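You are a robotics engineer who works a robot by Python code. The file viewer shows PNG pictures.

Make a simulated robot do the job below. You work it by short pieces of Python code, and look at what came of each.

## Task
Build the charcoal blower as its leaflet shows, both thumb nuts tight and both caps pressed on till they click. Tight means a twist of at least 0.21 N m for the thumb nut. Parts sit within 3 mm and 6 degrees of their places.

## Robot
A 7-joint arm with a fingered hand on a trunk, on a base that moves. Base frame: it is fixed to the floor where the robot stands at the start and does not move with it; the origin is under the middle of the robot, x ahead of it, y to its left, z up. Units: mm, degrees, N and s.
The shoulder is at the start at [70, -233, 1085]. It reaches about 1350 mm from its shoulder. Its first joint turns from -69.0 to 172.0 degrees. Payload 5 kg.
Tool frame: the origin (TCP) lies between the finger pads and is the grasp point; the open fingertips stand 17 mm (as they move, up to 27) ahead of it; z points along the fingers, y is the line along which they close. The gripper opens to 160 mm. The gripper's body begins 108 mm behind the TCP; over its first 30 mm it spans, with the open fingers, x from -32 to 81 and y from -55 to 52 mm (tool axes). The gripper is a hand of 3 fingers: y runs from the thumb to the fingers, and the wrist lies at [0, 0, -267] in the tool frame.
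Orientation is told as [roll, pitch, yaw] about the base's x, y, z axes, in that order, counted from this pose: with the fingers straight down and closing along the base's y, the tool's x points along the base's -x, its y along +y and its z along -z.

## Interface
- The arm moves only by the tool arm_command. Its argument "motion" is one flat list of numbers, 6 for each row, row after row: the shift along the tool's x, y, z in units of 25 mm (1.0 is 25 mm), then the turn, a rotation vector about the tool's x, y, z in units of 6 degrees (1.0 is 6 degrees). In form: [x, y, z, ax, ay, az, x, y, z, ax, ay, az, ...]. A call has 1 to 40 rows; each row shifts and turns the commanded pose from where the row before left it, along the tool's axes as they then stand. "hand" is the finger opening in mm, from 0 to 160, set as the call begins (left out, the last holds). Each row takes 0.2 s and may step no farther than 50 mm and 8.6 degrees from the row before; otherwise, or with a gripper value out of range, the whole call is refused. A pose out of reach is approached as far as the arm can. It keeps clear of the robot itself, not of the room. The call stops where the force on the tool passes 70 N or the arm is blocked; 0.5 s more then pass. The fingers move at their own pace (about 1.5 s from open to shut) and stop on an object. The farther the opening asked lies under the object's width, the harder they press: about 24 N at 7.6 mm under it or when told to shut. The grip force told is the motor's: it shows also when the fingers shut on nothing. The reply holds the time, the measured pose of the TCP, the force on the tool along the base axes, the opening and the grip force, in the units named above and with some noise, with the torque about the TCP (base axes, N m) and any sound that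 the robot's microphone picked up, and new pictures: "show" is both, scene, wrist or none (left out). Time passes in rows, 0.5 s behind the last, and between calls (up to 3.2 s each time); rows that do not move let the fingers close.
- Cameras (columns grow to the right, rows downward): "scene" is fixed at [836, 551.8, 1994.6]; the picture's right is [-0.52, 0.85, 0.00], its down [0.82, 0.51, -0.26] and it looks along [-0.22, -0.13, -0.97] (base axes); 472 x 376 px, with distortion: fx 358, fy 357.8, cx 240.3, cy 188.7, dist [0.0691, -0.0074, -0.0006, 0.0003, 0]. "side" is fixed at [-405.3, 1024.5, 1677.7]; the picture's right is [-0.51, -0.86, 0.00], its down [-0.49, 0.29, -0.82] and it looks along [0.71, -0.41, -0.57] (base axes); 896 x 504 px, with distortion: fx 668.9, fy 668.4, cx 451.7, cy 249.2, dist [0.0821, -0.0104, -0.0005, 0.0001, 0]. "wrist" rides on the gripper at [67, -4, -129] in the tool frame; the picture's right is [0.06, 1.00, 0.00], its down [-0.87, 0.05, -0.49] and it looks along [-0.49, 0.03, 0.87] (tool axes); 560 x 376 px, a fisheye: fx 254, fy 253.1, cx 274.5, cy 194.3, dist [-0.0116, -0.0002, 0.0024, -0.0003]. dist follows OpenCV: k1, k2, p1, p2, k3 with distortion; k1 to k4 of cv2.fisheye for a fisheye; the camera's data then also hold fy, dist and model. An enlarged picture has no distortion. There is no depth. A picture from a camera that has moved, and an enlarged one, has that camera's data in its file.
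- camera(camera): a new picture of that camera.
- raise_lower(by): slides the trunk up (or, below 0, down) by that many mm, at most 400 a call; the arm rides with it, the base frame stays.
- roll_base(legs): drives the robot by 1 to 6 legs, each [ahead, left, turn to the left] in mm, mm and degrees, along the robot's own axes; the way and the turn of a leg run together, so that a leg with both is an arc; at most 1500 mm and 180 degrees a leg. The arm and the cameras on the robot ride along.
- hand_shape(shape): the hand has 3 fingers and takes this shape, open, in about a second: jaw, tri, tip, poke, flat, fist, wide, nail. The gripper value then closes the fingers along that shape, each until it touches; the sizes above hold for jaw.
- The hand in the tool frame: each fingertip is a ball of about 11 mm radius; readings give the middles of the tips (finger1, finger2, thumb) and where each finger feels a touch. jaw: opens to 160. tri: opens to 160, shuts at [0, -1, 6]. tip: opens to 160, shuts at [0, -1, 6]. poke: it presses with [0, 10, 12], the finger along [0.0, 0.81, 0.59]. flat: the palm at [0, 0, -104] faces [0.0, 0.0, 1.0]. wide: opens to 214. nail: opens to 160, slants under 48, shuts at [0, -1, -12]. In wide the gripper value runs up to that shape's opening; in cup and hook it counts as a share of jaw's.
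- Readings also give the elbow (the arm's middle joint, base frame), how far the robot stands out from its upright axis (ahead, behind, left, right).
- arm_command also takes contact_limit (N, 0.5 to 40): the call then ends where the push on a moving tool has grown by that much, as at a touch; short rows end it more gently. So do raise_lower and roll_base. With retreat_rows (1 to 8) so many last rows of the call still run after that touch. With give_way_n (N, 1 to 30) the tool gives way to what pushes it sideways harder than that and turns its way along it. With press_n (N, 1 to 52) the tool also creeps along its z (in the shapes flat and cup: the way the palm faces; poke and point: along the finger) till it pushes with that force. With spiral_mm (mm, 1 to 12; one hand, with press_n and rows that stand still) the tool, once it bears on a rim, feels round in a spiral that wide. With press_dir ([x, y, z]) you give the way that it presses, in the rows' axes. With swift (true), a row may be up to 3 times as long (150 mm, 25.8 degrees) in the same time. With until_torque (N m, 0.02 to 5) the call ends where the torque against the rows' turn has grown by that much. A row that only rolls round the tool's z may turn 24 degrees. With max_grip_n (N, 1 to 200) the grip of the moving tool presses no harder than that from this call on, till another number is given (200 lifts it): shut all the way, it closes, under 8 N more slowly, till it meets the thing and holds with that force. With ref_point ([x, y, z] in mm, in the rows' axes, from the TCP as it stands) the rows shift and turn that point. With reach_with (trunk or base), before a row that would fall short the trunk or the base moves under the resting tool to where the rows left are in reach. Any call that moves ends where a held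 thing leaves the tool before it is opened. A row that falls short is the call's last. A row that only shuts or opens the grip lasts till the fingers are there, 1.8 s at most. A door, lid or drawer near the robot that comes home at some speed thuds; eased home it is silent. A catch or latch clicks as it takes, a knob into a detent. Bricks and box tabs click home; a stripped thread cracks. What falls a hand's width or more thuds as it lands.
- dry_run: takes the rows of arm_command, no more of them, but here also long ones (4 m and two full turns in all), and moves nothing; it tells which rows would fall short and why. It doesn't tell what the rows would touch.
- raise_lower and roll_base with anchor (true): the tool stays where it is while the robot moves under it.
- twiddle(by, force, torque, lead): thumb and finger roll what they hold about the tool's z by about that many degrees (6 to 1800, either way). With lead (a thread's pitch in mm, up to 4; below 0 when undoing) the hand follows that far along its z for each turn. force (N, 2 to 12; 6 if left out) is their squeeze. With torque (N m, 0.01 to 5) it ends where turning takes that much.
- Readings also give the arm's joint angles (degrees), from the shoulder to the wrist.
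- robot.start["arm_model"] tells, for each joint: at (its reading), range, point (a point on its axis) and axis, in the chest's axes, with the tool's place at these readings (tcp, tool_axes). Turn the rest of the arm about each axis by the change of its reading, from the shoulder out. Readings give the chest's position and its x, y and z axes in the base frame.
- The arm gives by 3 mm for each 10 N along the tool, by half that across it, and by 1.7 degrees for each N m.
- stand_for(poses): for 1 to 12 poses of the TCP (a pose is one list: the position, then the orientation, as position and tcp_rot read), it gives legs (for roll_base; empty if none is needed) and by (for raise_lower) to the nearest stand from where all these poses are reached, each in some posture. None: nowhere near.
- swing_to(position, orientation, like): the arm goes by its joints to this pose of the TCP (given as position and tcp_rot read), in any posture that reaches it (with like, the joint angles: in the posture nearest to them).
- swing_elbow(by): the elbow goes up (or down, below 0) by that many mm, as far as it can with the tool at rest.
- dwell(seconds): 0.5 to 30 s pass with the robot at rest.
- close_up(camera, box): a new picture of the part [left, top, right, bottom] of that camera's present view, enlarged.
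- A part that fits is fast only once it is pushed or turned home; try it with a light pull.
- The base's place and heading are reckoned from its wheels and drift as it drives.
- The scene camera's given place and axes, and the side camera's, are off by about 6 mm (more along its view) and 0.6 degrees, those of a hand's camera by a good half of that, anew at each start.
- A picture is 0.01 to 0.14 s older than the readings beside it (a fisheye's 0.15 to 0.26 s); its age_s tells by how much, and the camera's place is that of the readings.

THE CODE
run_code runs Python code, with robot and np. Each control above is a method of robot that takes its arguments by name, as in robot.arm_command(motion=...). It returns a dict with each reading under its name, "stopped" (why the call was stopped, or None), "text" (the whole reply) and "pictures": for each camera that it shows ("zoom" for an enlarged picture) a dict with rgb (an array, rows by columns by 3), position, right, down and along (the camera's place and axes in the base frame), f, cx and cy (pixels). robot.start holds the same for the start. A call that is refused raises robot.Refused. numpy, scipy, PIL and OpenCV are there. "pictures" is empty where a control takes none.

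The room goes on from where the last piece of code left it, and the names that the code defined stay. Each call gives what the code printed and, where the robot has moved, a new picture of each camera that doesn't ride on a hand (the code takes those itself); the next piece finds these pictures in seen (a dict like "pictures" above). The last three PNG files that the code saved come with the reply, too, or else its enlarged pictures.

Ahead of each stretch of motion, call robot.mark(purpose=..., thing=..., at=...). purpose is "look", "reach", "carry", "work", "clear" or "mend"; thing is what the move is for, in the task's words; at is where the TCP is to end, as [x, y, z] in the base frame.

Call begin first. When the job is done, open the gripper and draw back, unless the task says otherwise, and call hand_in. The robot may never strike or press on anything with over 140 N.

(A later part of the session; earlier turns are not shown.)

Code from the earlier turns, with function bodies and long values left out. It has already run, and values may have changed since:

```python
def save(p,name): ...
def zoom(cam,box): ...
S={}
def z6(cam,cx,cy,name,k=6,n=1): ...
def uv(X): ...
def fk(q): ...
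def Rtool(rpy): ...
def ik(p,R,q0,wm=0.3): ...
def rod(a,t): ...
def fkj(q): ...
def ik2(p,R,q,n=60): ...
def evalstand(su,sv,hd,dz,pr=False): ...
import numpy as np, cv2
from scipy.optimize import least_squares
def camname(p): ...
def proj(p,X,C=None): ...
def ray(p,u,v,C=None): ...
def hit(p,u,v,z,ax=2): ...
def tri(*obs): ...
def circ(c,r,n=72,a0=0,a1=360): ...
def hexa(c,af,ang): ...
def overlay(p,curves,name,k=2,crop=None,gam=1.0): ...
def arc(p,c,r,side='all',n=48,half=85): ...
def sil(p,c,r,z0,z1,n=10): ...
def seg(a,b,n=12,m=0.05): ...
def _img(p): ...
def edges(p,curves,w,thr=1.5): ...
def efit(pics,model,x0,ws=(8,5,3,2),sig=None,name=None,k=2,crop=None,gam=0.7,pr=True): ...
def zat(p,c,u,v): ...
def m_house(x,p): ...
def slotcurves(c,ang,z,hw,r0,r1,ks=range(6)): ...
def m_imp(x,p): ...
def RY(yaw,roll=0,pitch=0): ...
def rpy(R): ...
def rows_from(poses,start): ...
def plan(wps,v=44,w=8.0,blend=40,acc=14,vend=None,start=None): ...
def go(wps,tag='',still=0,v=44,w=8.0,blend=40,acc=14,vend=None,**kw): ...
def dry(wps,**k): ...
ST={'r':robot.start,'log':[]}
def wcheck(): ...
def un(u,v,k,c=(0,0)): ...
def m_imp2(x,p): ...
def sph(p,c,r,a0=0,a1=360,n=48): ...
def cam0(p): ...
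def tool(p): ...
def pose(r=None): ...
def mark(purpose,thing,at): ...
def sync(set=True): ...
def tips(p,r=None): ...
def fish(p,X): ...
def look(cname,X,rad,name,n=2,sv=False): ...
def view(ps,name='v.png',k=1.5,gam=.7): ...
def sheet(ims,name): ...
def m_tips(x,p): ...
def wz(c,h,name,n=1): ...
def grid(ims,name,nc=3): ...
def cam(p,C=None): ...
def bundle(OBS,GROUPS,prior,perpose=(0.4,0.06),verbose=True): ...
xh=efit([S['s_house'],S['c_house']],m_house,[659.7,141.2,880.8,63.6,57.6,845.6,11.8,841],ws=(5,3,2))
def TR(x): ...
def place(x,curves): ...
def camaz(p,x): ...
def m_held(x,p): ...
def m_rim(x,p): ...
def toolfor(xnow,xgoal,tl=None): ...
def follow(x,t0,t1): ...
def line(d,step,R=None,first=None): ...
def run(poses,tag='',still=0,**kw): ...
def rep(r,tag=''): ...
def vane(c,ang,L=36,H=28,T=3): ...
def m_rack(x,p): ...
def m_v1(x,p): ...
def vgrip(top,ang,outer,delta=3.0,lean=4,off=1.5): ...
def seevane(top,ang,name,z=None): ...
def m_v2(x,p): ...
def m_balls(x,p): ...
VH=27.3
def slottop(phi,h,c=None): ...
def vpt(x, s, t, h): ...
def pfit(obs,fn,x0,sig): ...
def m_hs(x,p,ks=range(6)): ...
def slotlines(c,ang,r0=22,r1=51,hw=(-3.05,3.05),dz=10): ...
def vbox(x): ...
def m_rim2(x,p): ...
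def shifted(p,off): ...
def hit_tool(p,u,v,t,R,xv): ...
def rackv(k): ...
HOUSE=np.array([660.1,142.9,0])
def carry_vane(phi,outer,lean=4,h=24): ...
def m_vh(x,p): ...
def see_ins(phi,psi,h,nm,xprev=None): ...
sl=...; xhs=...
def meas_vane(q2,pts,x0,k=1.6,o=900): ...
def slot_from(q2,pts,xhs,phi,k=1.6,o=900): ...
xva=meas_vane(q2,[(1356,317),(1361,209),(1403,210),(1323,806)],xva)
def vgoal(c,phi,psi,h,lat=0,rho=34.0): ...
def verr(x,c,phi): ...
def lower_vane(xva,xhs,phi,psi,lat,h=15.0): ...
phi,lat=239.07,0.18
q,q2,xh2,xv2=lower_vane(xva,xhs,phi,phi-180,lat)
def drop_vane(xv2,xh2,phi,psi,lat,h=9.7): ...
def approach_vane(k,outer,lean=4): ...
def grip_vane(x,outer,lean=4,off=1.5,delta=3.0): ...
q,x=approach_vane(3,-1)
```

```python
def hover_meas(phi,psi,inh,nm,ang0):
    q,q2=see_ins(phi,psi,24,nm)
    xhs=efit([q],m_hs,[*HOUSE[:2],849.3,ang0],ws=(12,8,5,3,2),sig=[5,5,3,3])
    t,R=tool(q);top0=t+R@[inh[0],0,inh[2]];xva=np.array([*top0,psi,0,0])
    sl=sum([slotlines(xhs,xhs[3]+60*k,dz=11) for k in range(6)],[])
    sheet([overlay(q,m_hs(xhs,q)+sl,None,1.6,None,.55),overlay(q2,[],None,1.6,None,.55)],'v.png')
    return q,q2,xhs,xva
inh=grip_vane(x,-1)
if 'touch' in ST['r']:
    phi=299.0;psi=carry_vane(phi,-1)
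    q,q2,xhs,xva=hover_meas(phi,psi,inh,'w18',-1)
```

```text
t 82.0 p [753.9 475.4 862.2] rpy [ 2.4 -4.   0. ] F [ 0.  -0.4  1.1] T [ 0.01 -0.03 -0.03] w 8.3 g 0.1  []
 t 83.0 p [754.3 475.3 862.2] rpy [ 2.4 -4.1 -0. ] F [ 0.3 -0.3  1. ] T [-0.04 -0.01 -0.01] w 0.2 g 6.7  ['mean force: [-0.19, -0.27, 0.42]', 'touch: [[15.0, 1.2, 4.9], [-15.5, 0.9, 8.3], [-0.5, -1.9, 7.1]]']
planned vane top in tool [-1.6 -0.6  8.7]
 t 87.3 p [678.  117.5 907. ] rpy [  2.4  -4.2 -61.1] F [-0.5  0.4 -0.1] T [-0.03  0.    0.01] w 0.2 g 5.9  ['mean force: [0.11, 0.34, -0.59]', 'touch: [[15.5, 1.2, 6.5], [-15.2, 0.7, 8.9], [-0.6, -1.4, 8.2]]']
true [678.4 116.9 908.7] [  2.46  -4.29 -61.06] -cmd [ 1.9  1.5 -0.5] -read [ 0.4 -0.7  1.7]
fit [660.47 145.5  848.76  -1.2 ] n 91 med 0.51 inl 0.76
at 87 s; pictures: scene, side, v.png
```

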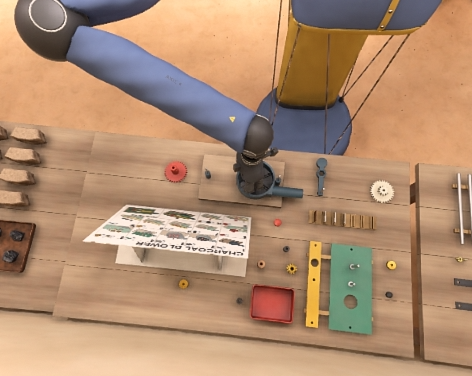

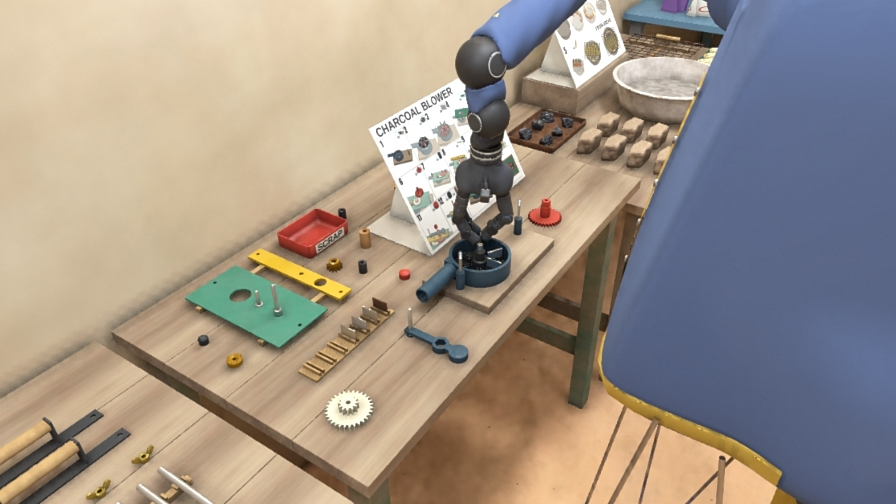

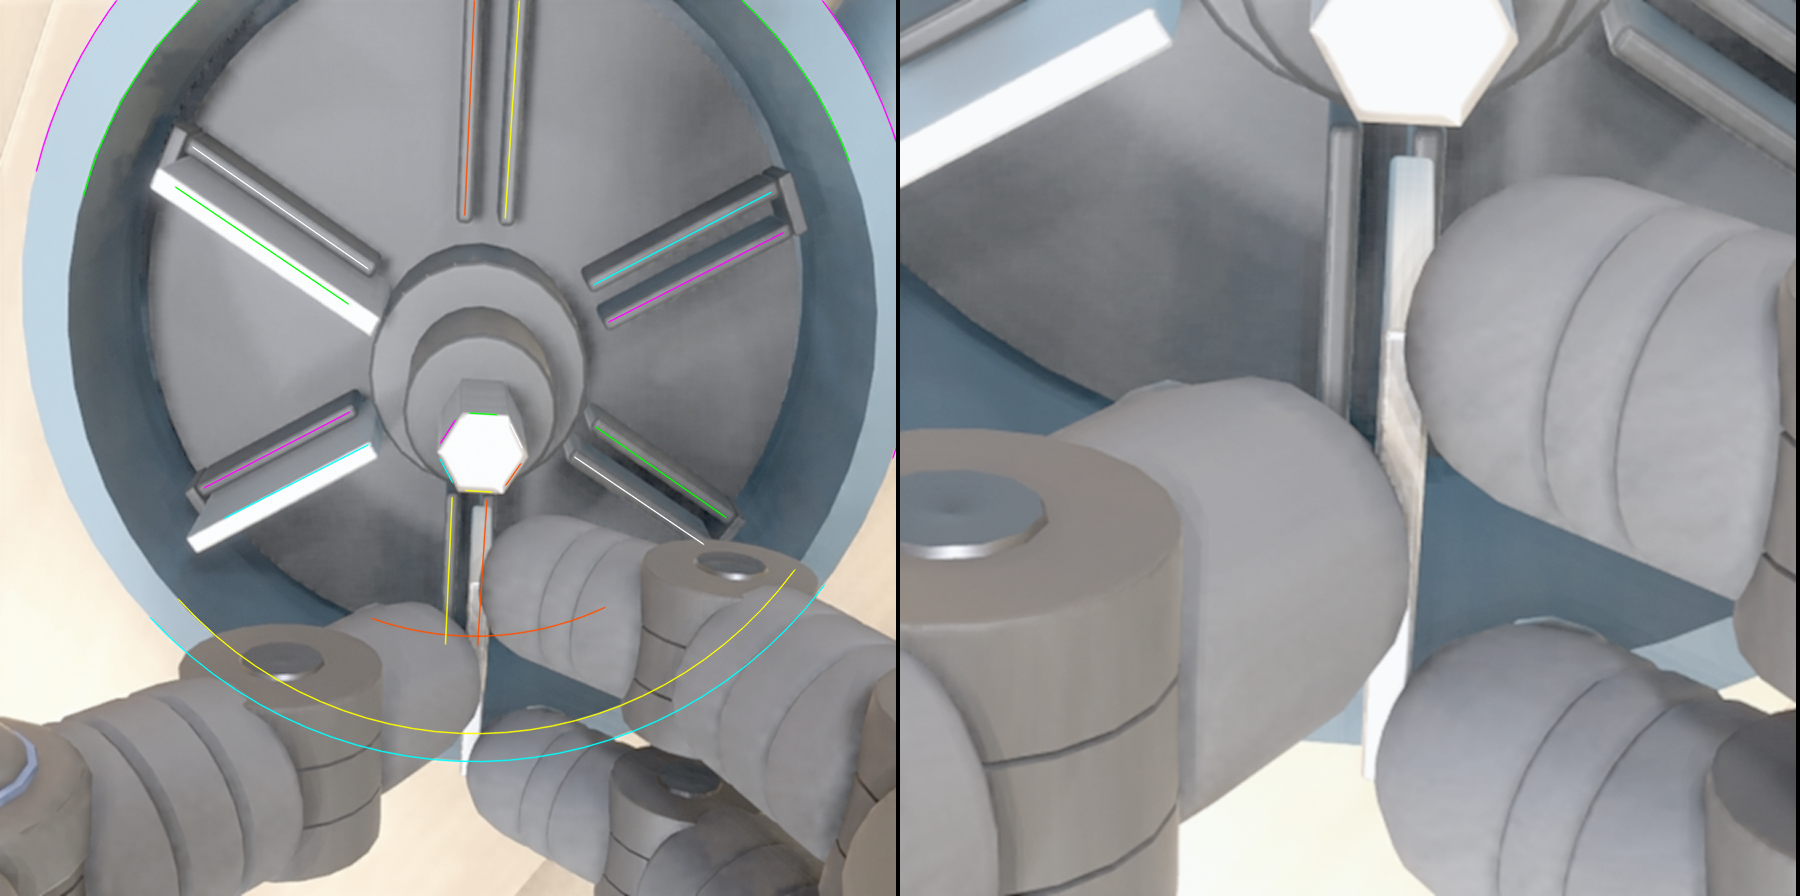

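```python
def m_hs(x,p):
    u,v,z,ang=x;az=camaz(p,[u,v,0,0]);H=hexa((u,v,z+54.2),10,ang+30);pos,_=cam(p)
    hx=[seg(H[i],H[i+1],4,.2) for i in range(6)]
    if np.hypot(pos[0]-u,pos[1]-v)>60:
        return [circ((u,v,z+31.6),xh[4],40,az-60,az+60),circ((u,v,z+31.6),xh[3],60,az-100,az+60),circ((u,v,z+31.6),xh[3],30,az+120,az+240),circ((u,v,z+31.6),xh[4],30,az+120,az+240),circ((u,v,z),54.85,20,az+155,az+205)]+hx
    return [circ((u,v,z+31.6),xh[4],80,az-115,az+115),circ((u,v,z+31.6),xh[3],80,az-115,az+115),circ((u,v,z+18),16.5,30,az-110,az+110),circ((u,v,z+37),10.4,24,az-110,az+110)]+hx
def see_ins(phi,psi,h,nm):
    st=slottop(phi,h);xh_=-np.array([np.cos(np.radians(psi)),np.sin(np.radians(psi)),0])
    inward=(st[:2]-HOUSE[:2])@xh_[:2]<0
    q=look('wrist',np.r_[HOUSE[:2],875],74,nm) if inward else look('wrist',(st+[0,0,-22]+np.r_[HOUSE[:2],865])/2,62,nm)
    q2=look('wrist',st+xh_*3+[0,0,-10],28,nm+'b')
    return q,q2
def meas_vane(q2,pts,x0,k=1.6,o=900):
    keys=[(1,-1,0),(1,-1,VH),(1,1,VH),(-1,-1,0),(1,1,0),(-1,1,0)];x0=np.array(x0,float)
    obs=[(kk,un(a[0]-o,a[1],k)) for kk,a in zip(keys,pts) if a is not None];a=np.radians(x0[3])
    def f(x):
        tl=np.array([x[4]*np.cos(a)+x[5]*np.sin(a),-x[4]*np.sin(a)+x[5]*np.cos(a)])
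        return np.r_[np.concatenate([(proj(q2,vpt(x,*kk))[0]-u_)*.6 for kk,u_ in obs]),(x[:4]-x0[:4])/[3,3,.5,4],tl/[5,.7]]
    s=least_squares(f,x0);print('vane',s.x.round(2),s.fun.round(1));t,R=tool(q2);print(' in tool',((s.x[:3]-t)@R).round(1));return s.x
q,_=see_ins(phi,psi,24,'w18x')
xhs=efit([q],m_hs,xhs,ws=(6,4,3,2),sig=[5,5,3,3])
xva=meas_vane(q2,[(1389,333),(1392,157),(1433,158),(1365,778)],xva)
slot_from(q2,[(1341,135),(1429,137),(1333,400)],xhs,299);slot_from(S['w18'],[(464,215),(507,219),(474,10),(519,10)],xhs,299,o=0)
verr(xva,xhs,299)
```

```text
fit [660.41 145.48 848.69  -1.79] n 238 med 0.25 inl 0.92
vane [679.1  114.82 900.29 -60.87   1.4   -0.18] [ 0.  -0.8 -0.1  0.3  0.   0.8  0.1 -0.3 -0.2 -0.1  0.4  0.   0.2  1.6]
 in tool [-1.5 -0.7  8.5]
[(22.08, -3.12), (21.88, 3.52), (44.25, -2.89)]
[(-21.95, -2.95), (-21.82, 3.55), (-47.06, -2.75), (-47.48, 3.4)]
 bottom end: radial 18.49 lateral 1.83 h 24.64
 bottom end: radial 52.18 lateral 1.92 h 23.97
at 87 s; pictures: 279_zoom.png, 281_zoom.png, 282_zoom.png
```

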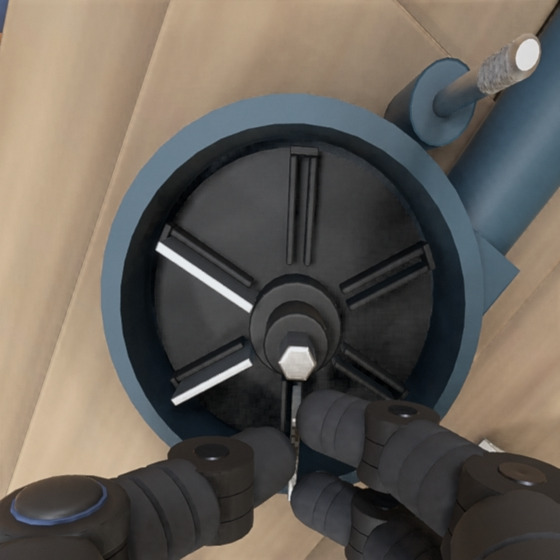

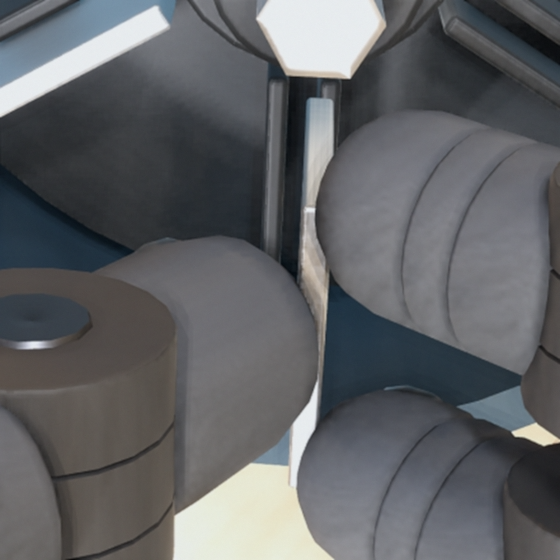

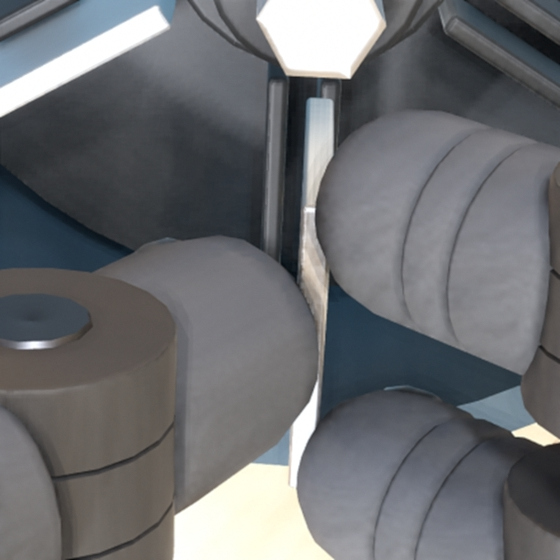

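```python
VH=27.8
xva=meas_vane(q2,[(1389,333),(1392,157),(1433,158),(1365,778)],xva);verr(xva,xhs,299)
lat=0.25
q,q2,xh2,xv2=lower_vane(xva,xhs,299,-61,lat)
```

```text
vane [679.12 114.77 900.29 -60.88   1.18  -0.33] [ 0.  -0.7 -0.1  0.   0.   0.5  0.   0.2  0.  -0.   0.  -0.   0.2  1.2]
 in tool [-1.6 -0.7  8.5]
 bottom end: radial 18.66 lateral 1.86 h 24.06
 bottom end: radial 52.35 lateral 1.93 h 23.55
 t 88.4 p [675.7 118.3 900.6] rpy [  1.5  -5.  -60.9] F [ 0.3 -0.9  3.6] T [0.04 0.   0.01] w 0.2 g 6.0  ['touch: [[15.9, 0.9, 6.4], [-15.0, 0.6, 8.6], [1.3, -1.5, 6.2]]']
true [675.5 116.3 899.3] [  1.42  -4.85 -61.  ] -cmd [-0.9 -1.8 -0.6] -read [-0.2 -2.  -1.3]
fit [659.68 143.6  846.97  -1.79] n 238 med 0.25 inl 0.97
 bottom end: radial 16.82 lateral -0.03 h 16.24
 bottom end: radial 50.52 lateral 0.03 h 16.05
at 88 s; pictures: scene, side, v.png
```

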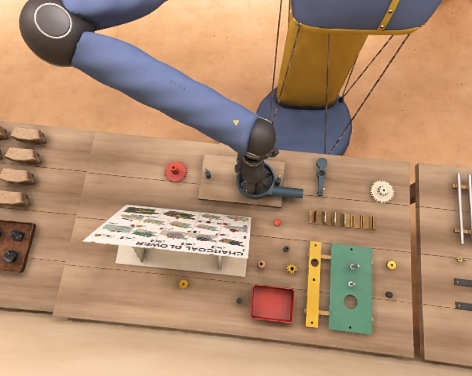

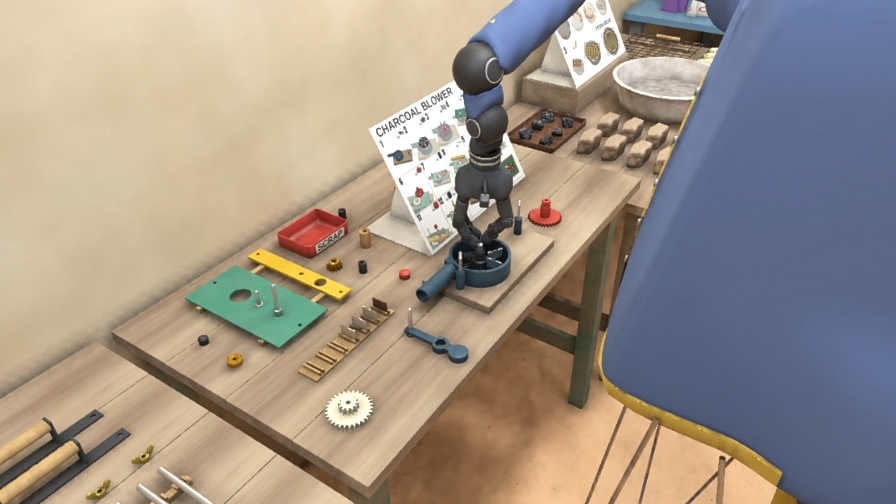

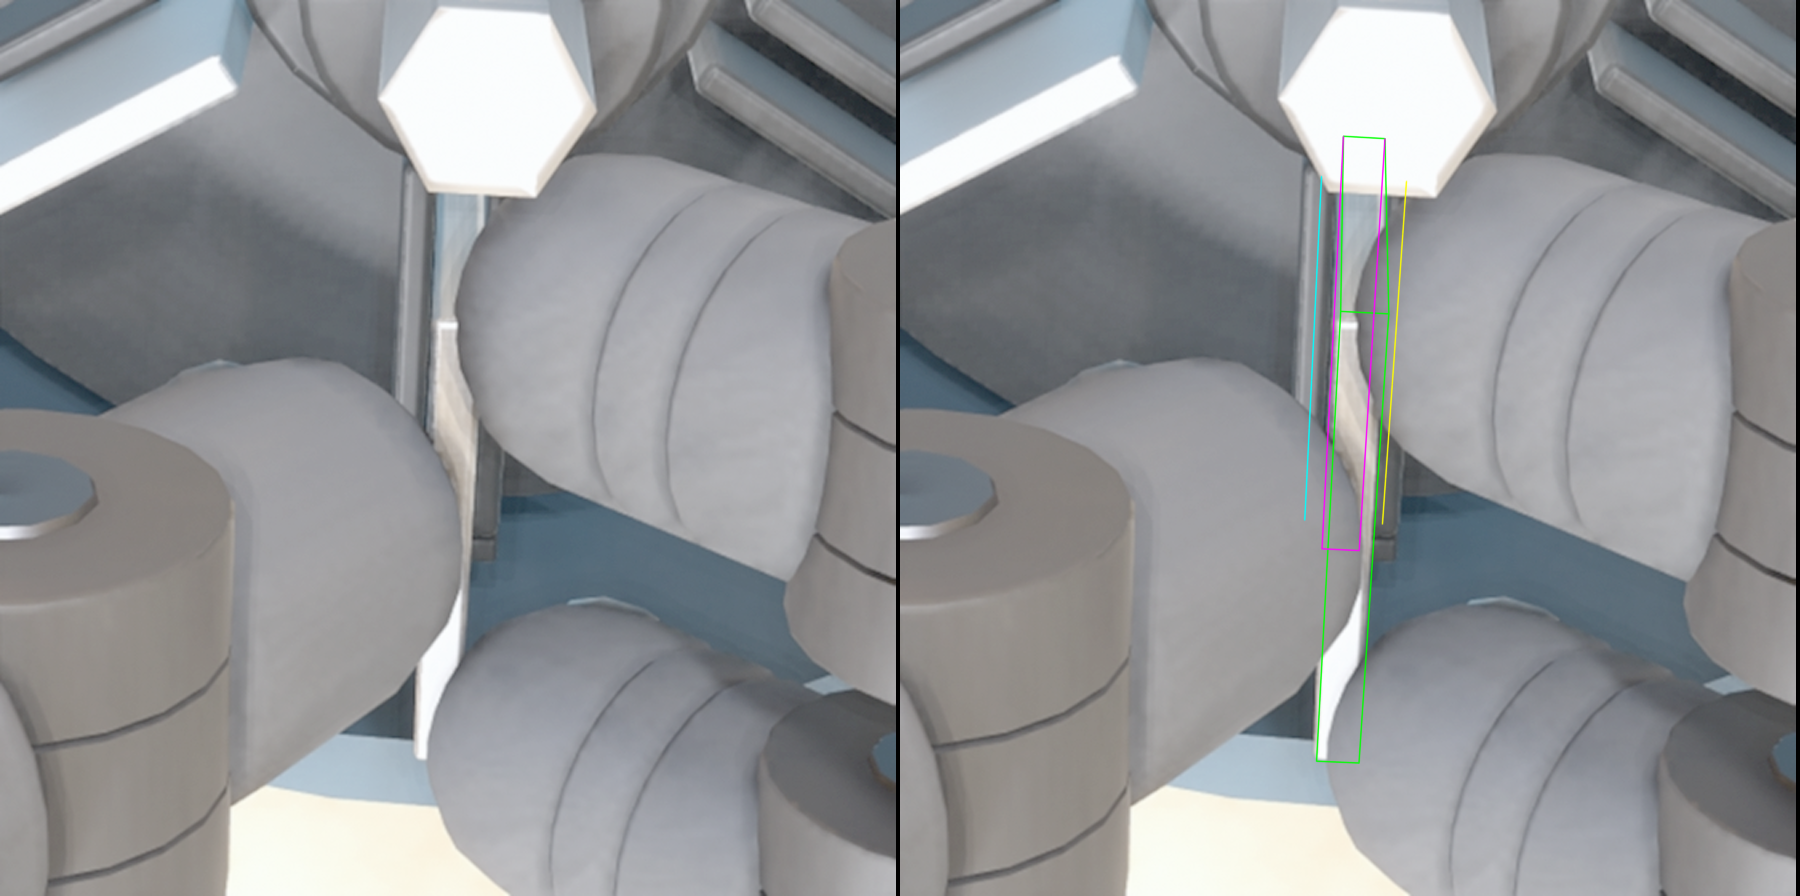

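```python
d=np.array([np.cos(np.radians(299)),np.sin(np.radians(299)),0]);p,R=ST['cmd']
mark('mend','vane',p+d*1.2+[0,0,1.5])
r=run([(p+[0,0,2]+d*.5,R),(p+[0,0,2]+d*1.2,R)],still=2);t0=ST['true'];sync()
q,q2=see_ins(299,-61,17,'wl')
xh2=efit([q],m_hs,xh2,ws=(6,4,3,2),sig=[2,2,2,1]);xv2=follow(xv2,t0,tool(q));verr(xv2,xh2,299)
sl=slotlines(xh2,299,dz=11,hw=(lat-3.1,lat+3.1))
sheet([overlay(q2,[],None,1.6,None,.55),overlay(q2,vbox(xv2)+sl,None,1.6,None,.55)],'v.png')
```

```text
t 89.3 p [675.8 116.  902.3] rpy [  1.5  -5.  -60.9] F [-0.6 -0.1 -1.1] T [-0.01  0.03  0.  ] w 0.2 g 6.0  ['mean force: [0.3, -0.03, -0.15]', 'touch: [[14.8, 1.0, 6.6], [-14.6, 1.0, 9.9], [1.4, -2.1, 7.3]]']
true [675.  114.1 901.6] [  1.4   -4.89 -61.08] -cmd [-1.1 -1.1  0.4] -read [-0.8 -1.9 -0.7]
Traceback (most recent call last):
  File "code60", line 5, in <module>
    xh2=efit([q],m_hs,xh2,ws=(6,4,3,2),sig=[2,2,2,1]);xv2=follow(xv2,t0,tool(q));verr(xv2,xh2,299)
ValueError: operands could not be broadcast together with shapes (40,2) (80,2)
at 89 s; pictures: scene, side, 296_zoom.png, 298_zoom.png, 299_zoom.png
```

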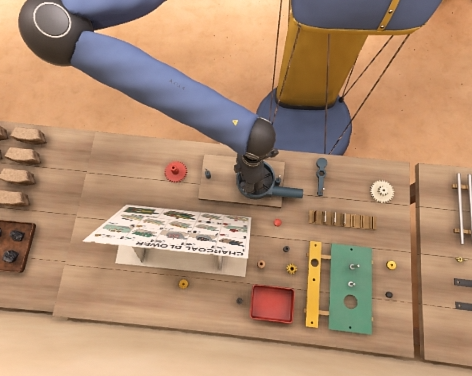

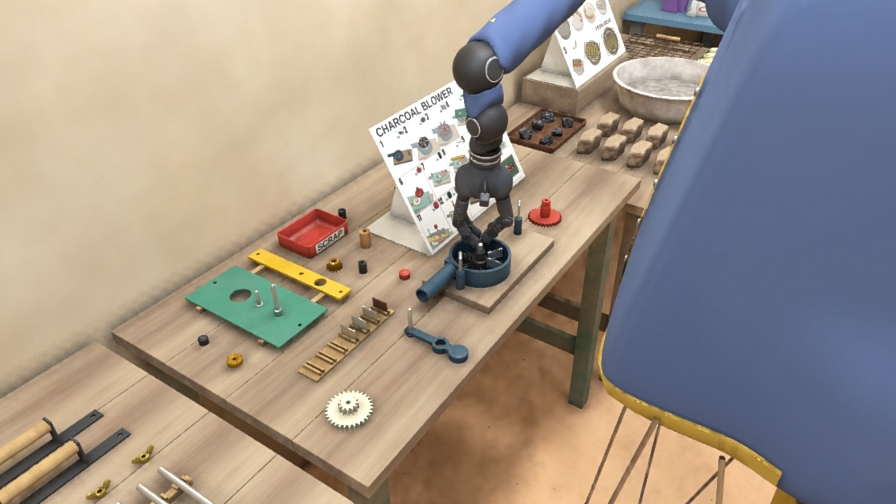

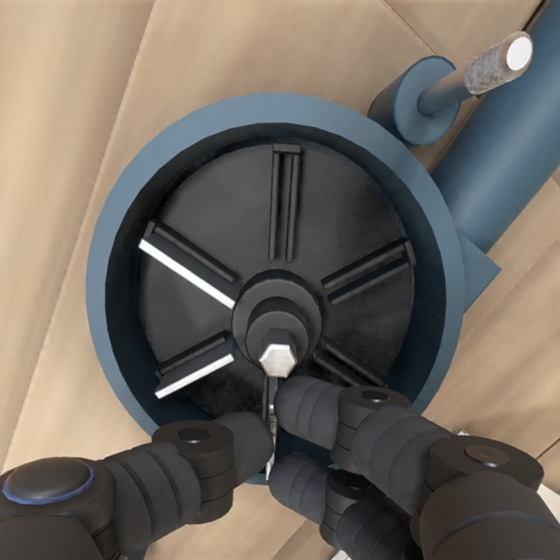

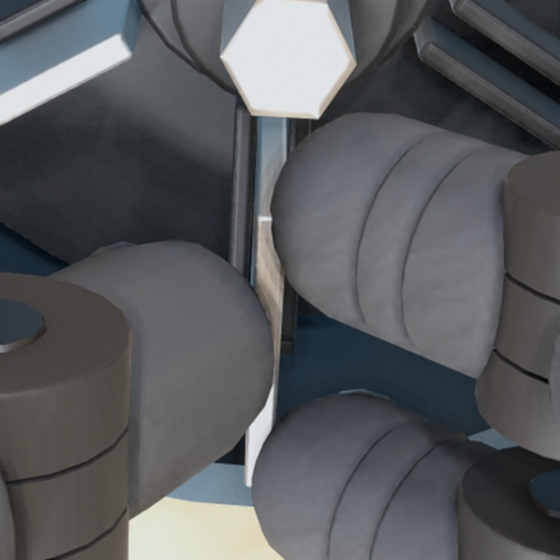

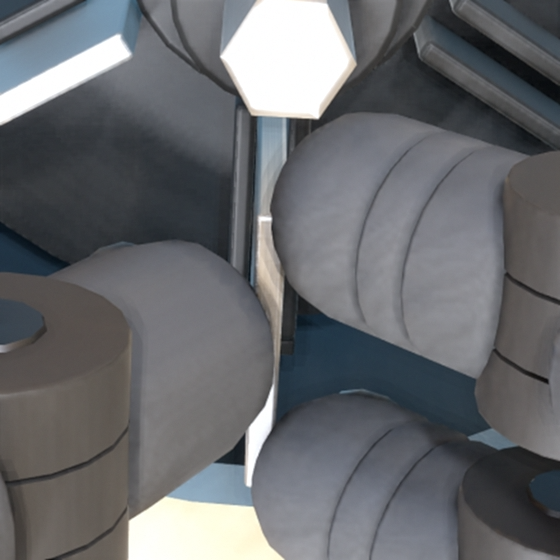

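```python
def m_hs(x,p):
    u,v,z,ang=x;az=camaz(p,[*HOUSE[:2],0,0]);H=hexa((u,v,z+54.2),10,ang+30);pos,_=cam(p)
    hx=[seg(H[i],H[i+1],4,.2) for i in range(6)]
    if np.linalg.norm(pos[:2]-HOUSE[:2])>70:
        return [circ((u,v,z+31.6),xh[4],40,az-60,az+60),circ((u,v,z+31.6),xh[3],60,az-100,az+60),circ((u,v,z+31.6),xh[3],30,az+120,az+240),circ((u,v,z+31.6),xh[4],30,az+120,az+240),circ((u,v,z),54.85,20,az+155,az+205)]+hx
    return [circ((u,v,z+31.6),xh[4],80,az-115,az+115),circ((u,v,z+31.6),xh[3],80,az-115,az+115),circ((u,v,z+18),16.5,30,az-110,az+110),circ((u,v,z+37),10.4,24,az-110,az+110)]+hx
xh2=efit([q],m_hs,xh2,ws=(6,4,3,2),sig=[2,2,2,1]);xv2=follow(xv2,t0,tool(q));verr(xv2,xh2,299)
sl=slotlines(xh2,299,dz=11,hw=(lat-3.1,lat+3.1))
sheet([overlay(q2,[],None,1.6,None,.55),overlay(q2,vbox(xv2)+sl,None,1.6,None,.55)],'v.png')
```

```text
fit [658.34 142.71 848.73  -1.88] n 237 med 0.25 inl 0.94
 bottom end: radial 18.40 lateral 0.11 h 16.83
 bottom end: radial 52.10 lateral 0.12 h 16.67
at 89 s; pictures: v.png
```

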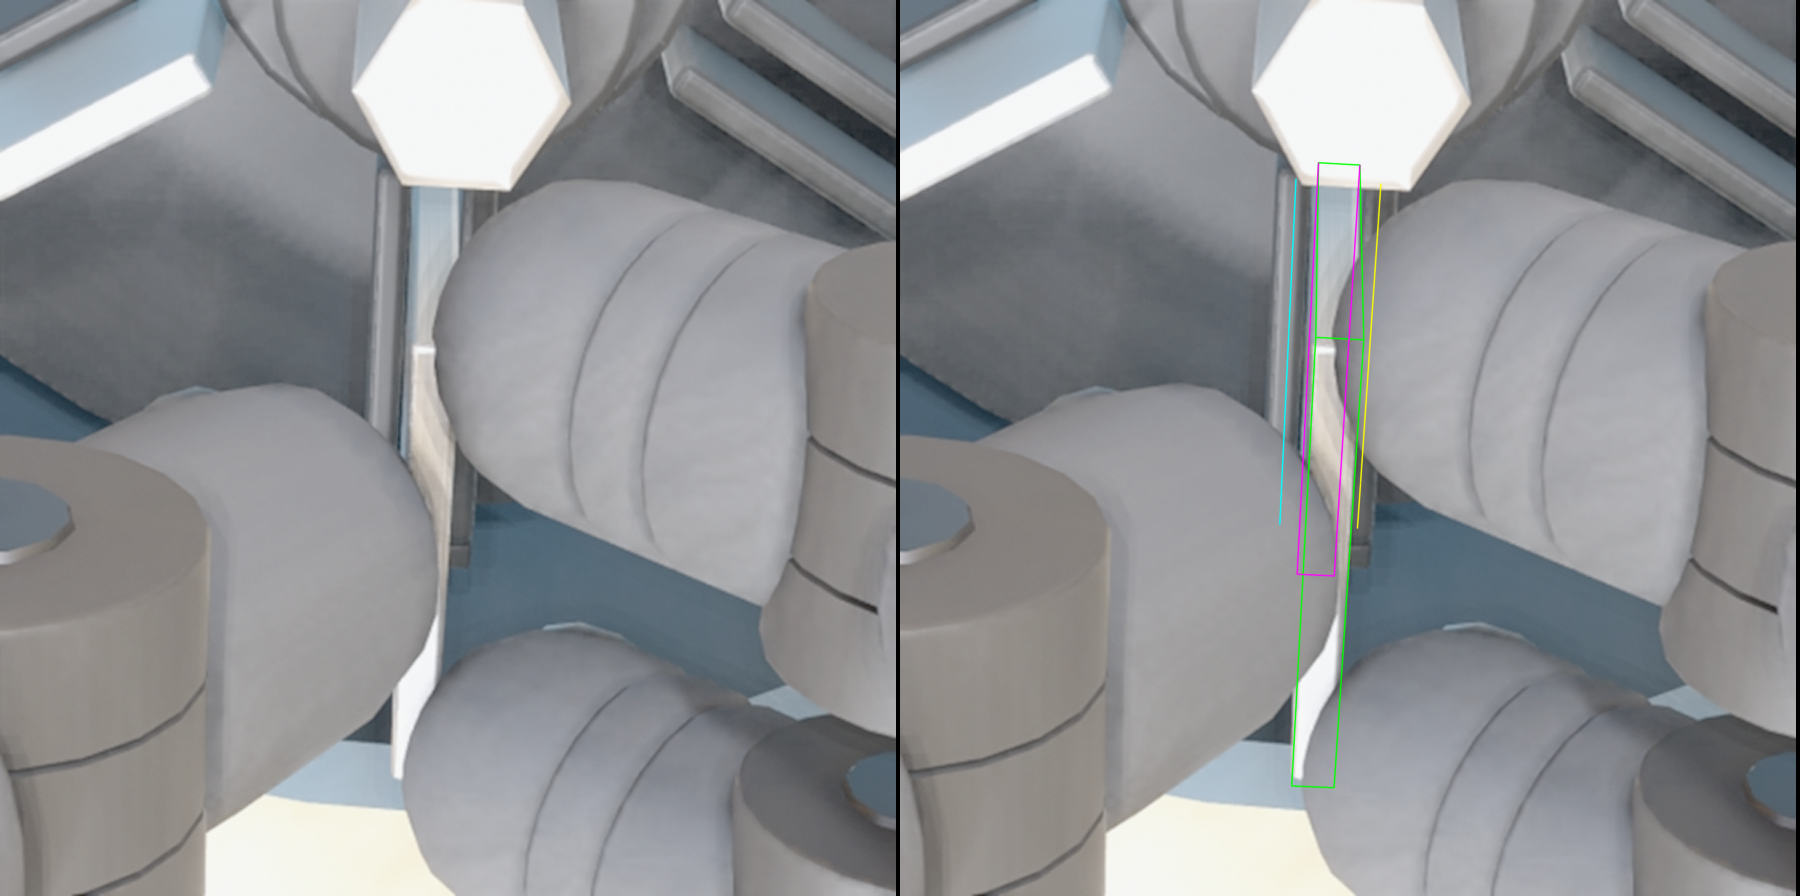

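```python
def refit_top(q2,pn,pf,x0,k=1.6,o=0):
    x0=np.array(x0,float);a=np.radians(x0[3])
    def f(x):
        dt=x[4:]-x0[4:];tl=np.array([dt[0]*np.cos(a)+dt[1]*np.sin(a),-dt[0]*np.sin(a)+dt[1]*np.cos(a)])
        return np.r_[(proj(q2,vpt(x,1,-1,0))[0]-un(pn[0]-o,pn[1],k))*.8,(proj(q2,vpt(x,-1,-1,0))[0]-un(pf[0]-o,pf[1],k))*.8,(x[:4]-x0[:4])/[.4,.4,.4,2],tl/[.5,8]]
    s=least_squares(f,x0);print('vane',s.x.round(2),s.fun.round(1));return s.x
xv3=refit_top(q2,(415,347),(393,778),xv2);verr(xv3,xh2,299)
ST['cmd']=ST['true'];t0=ST['true']
g1=toolfor(xv3,vgoal(xh2,299,-61,17.5,0.1,34.5));g2=toolfor(xv3,vgoal(xh2,299,-61,14,0.1,34.5));print(g1[0]-t0[0],rpy(g1[1]))
mark('carry','vane',g2[0])
r=run([g1,((g1[0]+g2[0])/2,g1[1]),g2],still=1,contact_limit=2);sync()
q,q2=see_ins(299,-61,14,'wl')
xh2=efit([q],m_hs,xh2,ws=(8,6,4,3,2),sig=[2,2,2,1]);xv2=follow(xv3,t0,tool(q));verr(xv2,xh2,299)
sl=slotlines(xh2,299,dz=11,hw=(0.1-3.25,0.1+3.25))
sheet([overlay(q2,[],None,1.6,None,.55),overlay(q2,vbox(xv2)+sl,None,1.6,None,.55)],'v.png')
```

```text
vane [675.78 111.8  893.33 -60.74   3.2    2.  ] [-0.  -0.1 -0.  -0.   0.2 -0.2  0.1  0.1 -0.   0.4]
 bottom end: radial 16.84 lateral 0.11 h 17.97
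 bottom end: radial 50.47 lateral 0.23 h 15.75
[-0.89665907  1.24040209  0.52791846] [  1.60332602  -8.65847188 -61.29869424]
 t 90.6 p [676.4 117.8 902. ] rpy [  1.7  -8.6 -61. ] F [ 0.8 -0.3 -0.5] T [ 0.05 -0.01  0.02] w 0.2 g 6.3 STOP stopped in row 4: the force on the tool changed by as much as was asked; the commanded pose now lies on the row's line, as far along as the tool got ['touch: [[13.2, -0.5, 4.6], [-15.6, 5.4, 17.9], [2.8, -0.7, 6.7]]']
true [674.4 116.7 901.6] [  1.75  -8.71 -61.13] -cmd [0.3 1.4 0.3] -read [-2.  -1.1 -0.4]
fit [658.59 143.92 848.69  -1.79] n 238 med 0.24 inl 0.99
 bottom end: radial 17.55 lateral 0.23 h 17.00
 bottom end: radial 51.25 lateral 0.34 h 17.03
at 91 s; pictures: scene, side, v.png
```

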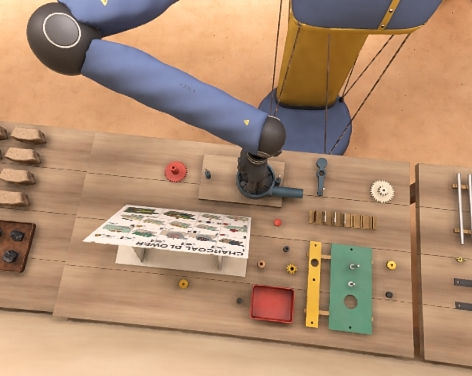

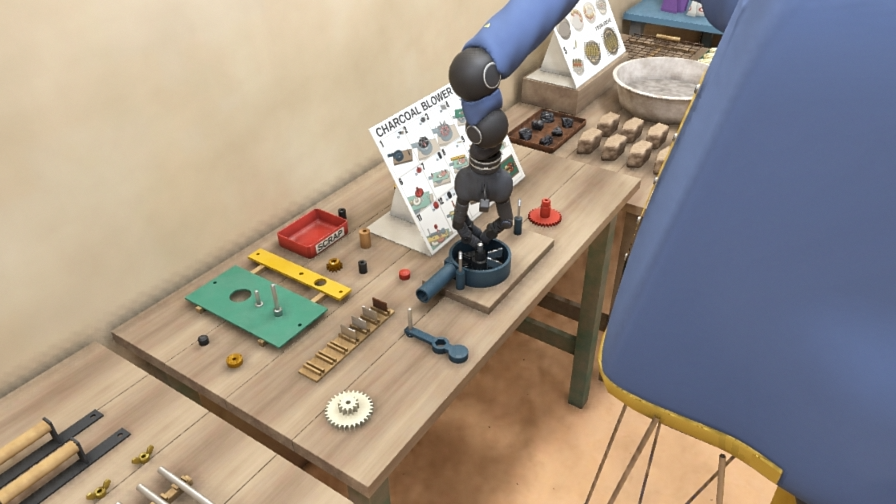

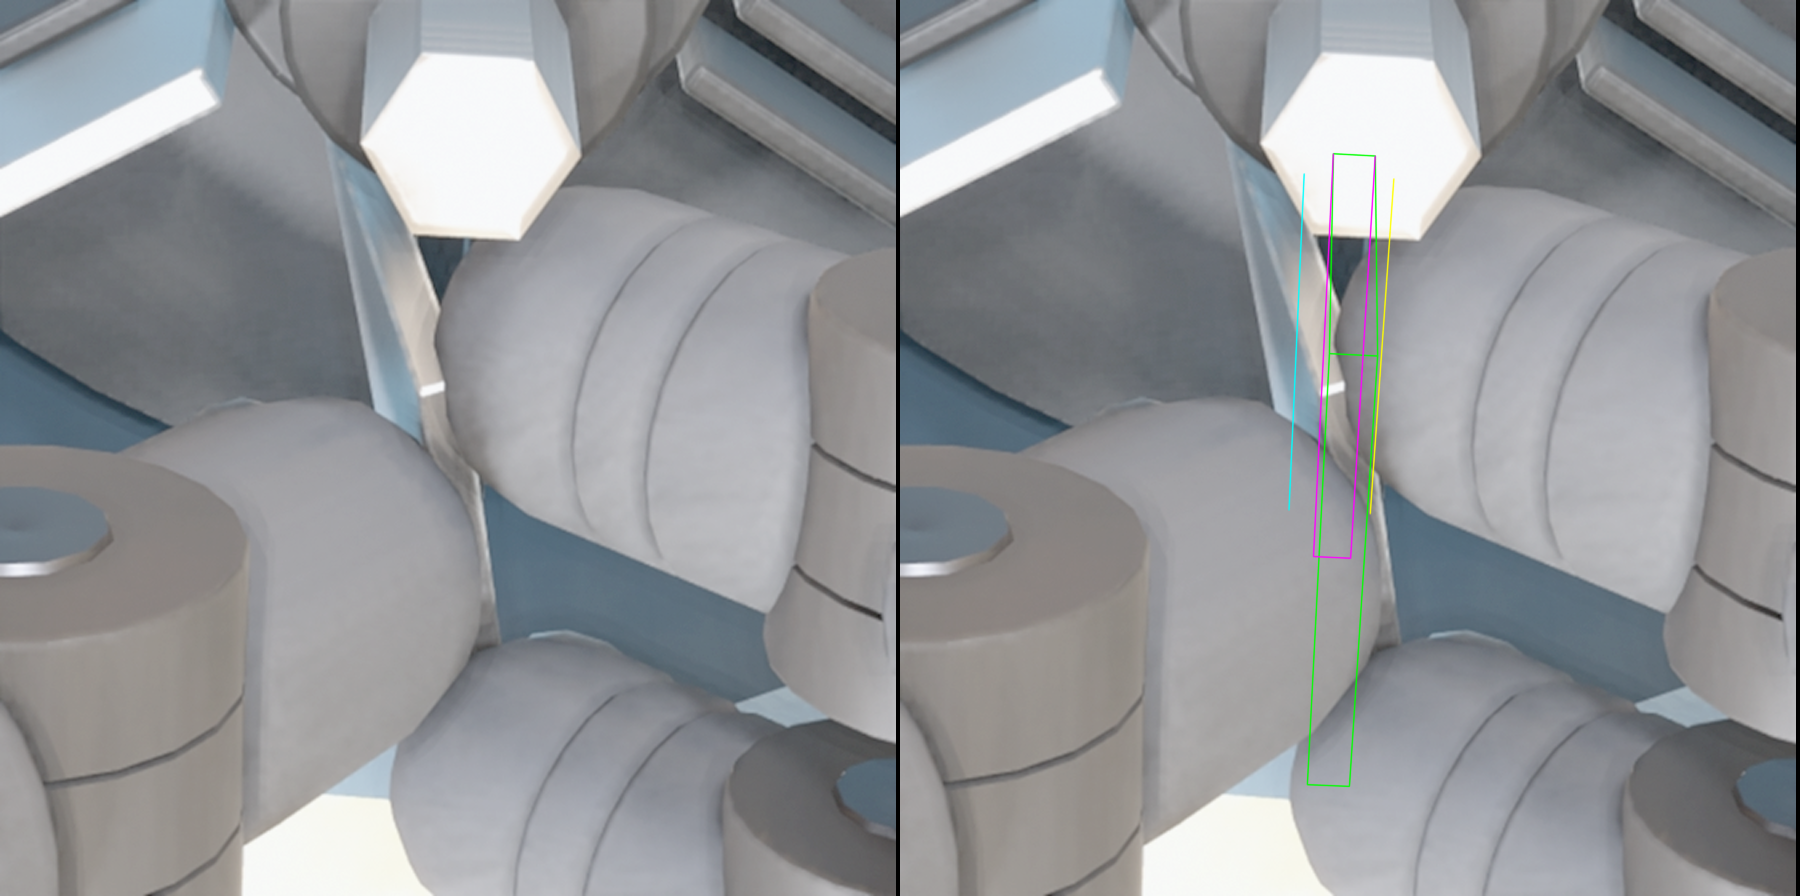

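```python
r=rep(robot.dwell(seconds=0.5));print(r['fingertips']);sync()
q,q2=see_ins(299,-61,14,'wm')
c=look('side',slottop(299,5),70,'sm',3);d=look('scene',slottop(299,5),50,'cm',3)
sheet([overlay(q2,[],None,1.6,None,.55),overlay(c,[],None,3.5,(320,110,600,366),.5)],'v.png');view([d],'o1.png',2.5,.5)
```

```text
t 91.1 p [676.3 117.6 901.7] rpy [  1.7  -8.6 -61. ] F [-0.2 -0.  -0.8] T [-0.02  0.01 -0.02] w 0.2 g 5.8  ['mean force: [0.28, -0.07, -0.3]', 'touch: [[12.6, 0.0, 5.8], [-16.2, 5.0, 17.8], [3.0, -0.8, 7.4]]']
[[14.2, 8.3, 5.1], [-15.1, 7.0, 5.5], [0.3, -10.3, 4.8]]
true [674.2 116.5 901.2] [  1.73  -8.75 -61.14] -cmd [-0.2 -0.2 -0.5] -read [-2.1 -1.1 -0.5]
at 91 s; pictures: scene, side, v.png, o1.png
```

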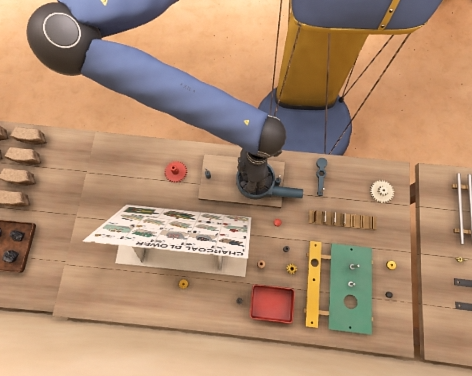

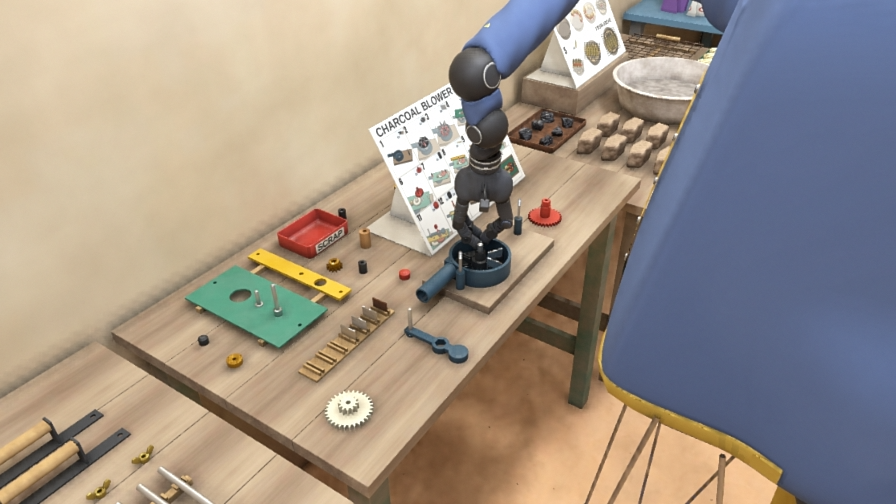

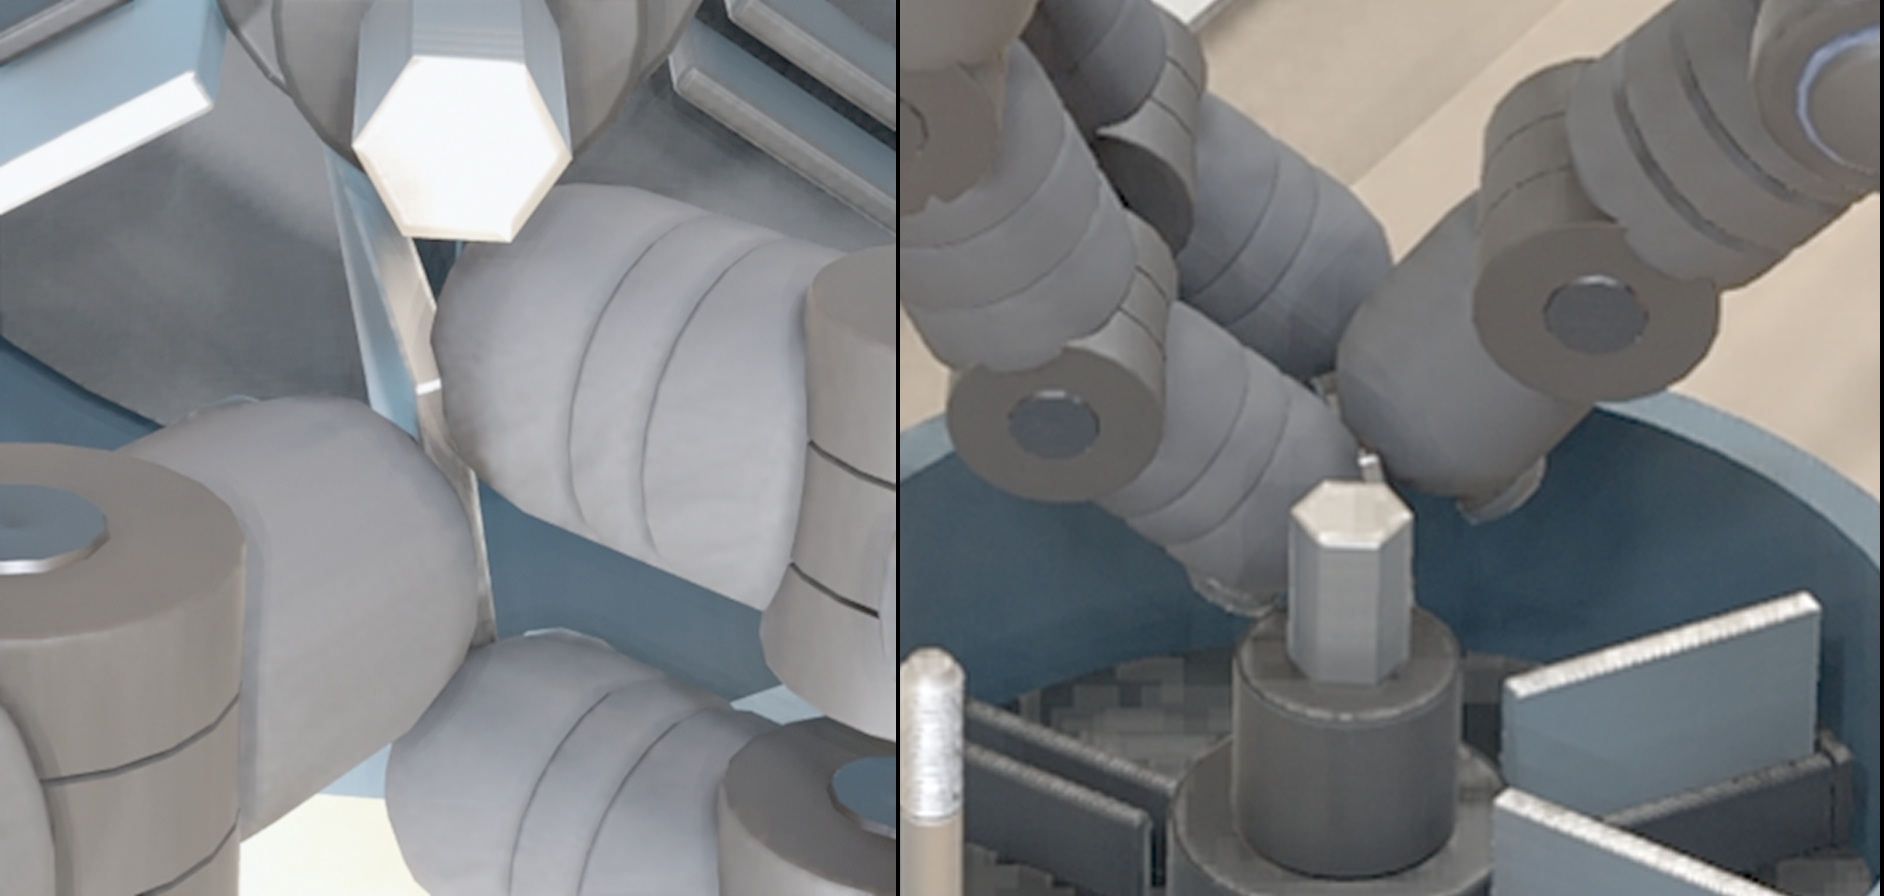

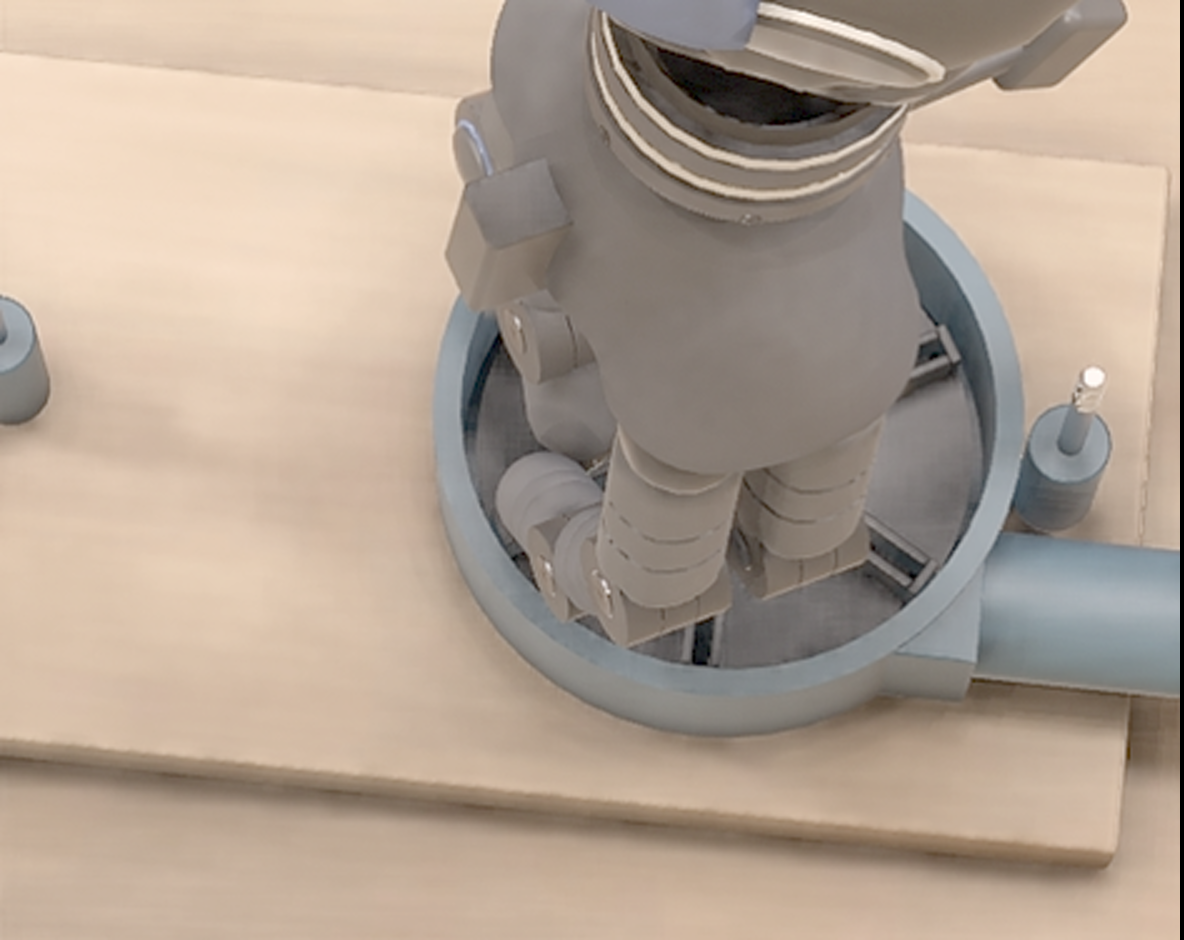

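```python
p,R=ST['cmd'];d=np.array([np.cos(np.radians(299)),np.sin(np.radians(299)),0])
mark('mend','vane',p+d*8+[0,0,26])
r=go([(p+d*3+[0,0,5],R),(p+d*8+[0,0,26],R)],v=8,blend=3,still=2);sync()
t=ST['true'][0]
q2=look('wrist',t+[0,0,-16],28,'wm2',3);c=look('side',t+[0,0,-16],70,'sm2',3)
sheet([overlay(q2,[],None,1.6,None,.55),overlay(c,[],None,4,(330,140,570,364),.6)],'v.png')
```

```text
t 92.6 p [679.1 110.5 927.1] rpy [  1.7  -8.6 -61. ] F [-0.3  0.1 -0.7] T [ 0.   -0.02  0.02] w 0.2 g 6.2  ['mean force: [0.05, -0.23, -0.5]', 'touch: [[12.9, 0.1, 4.5], [-15.9, 4.2, 17.9], [3.5, -1.3, 6.6]]']
true [679.9 109.9 928.4] [  1.65  -8.69 -61.05] -cmd [1.8 0.5 1.2] -read [ 0.8 -0.5  1.3]
at 93 s; pictures: scene, side, v.png
```

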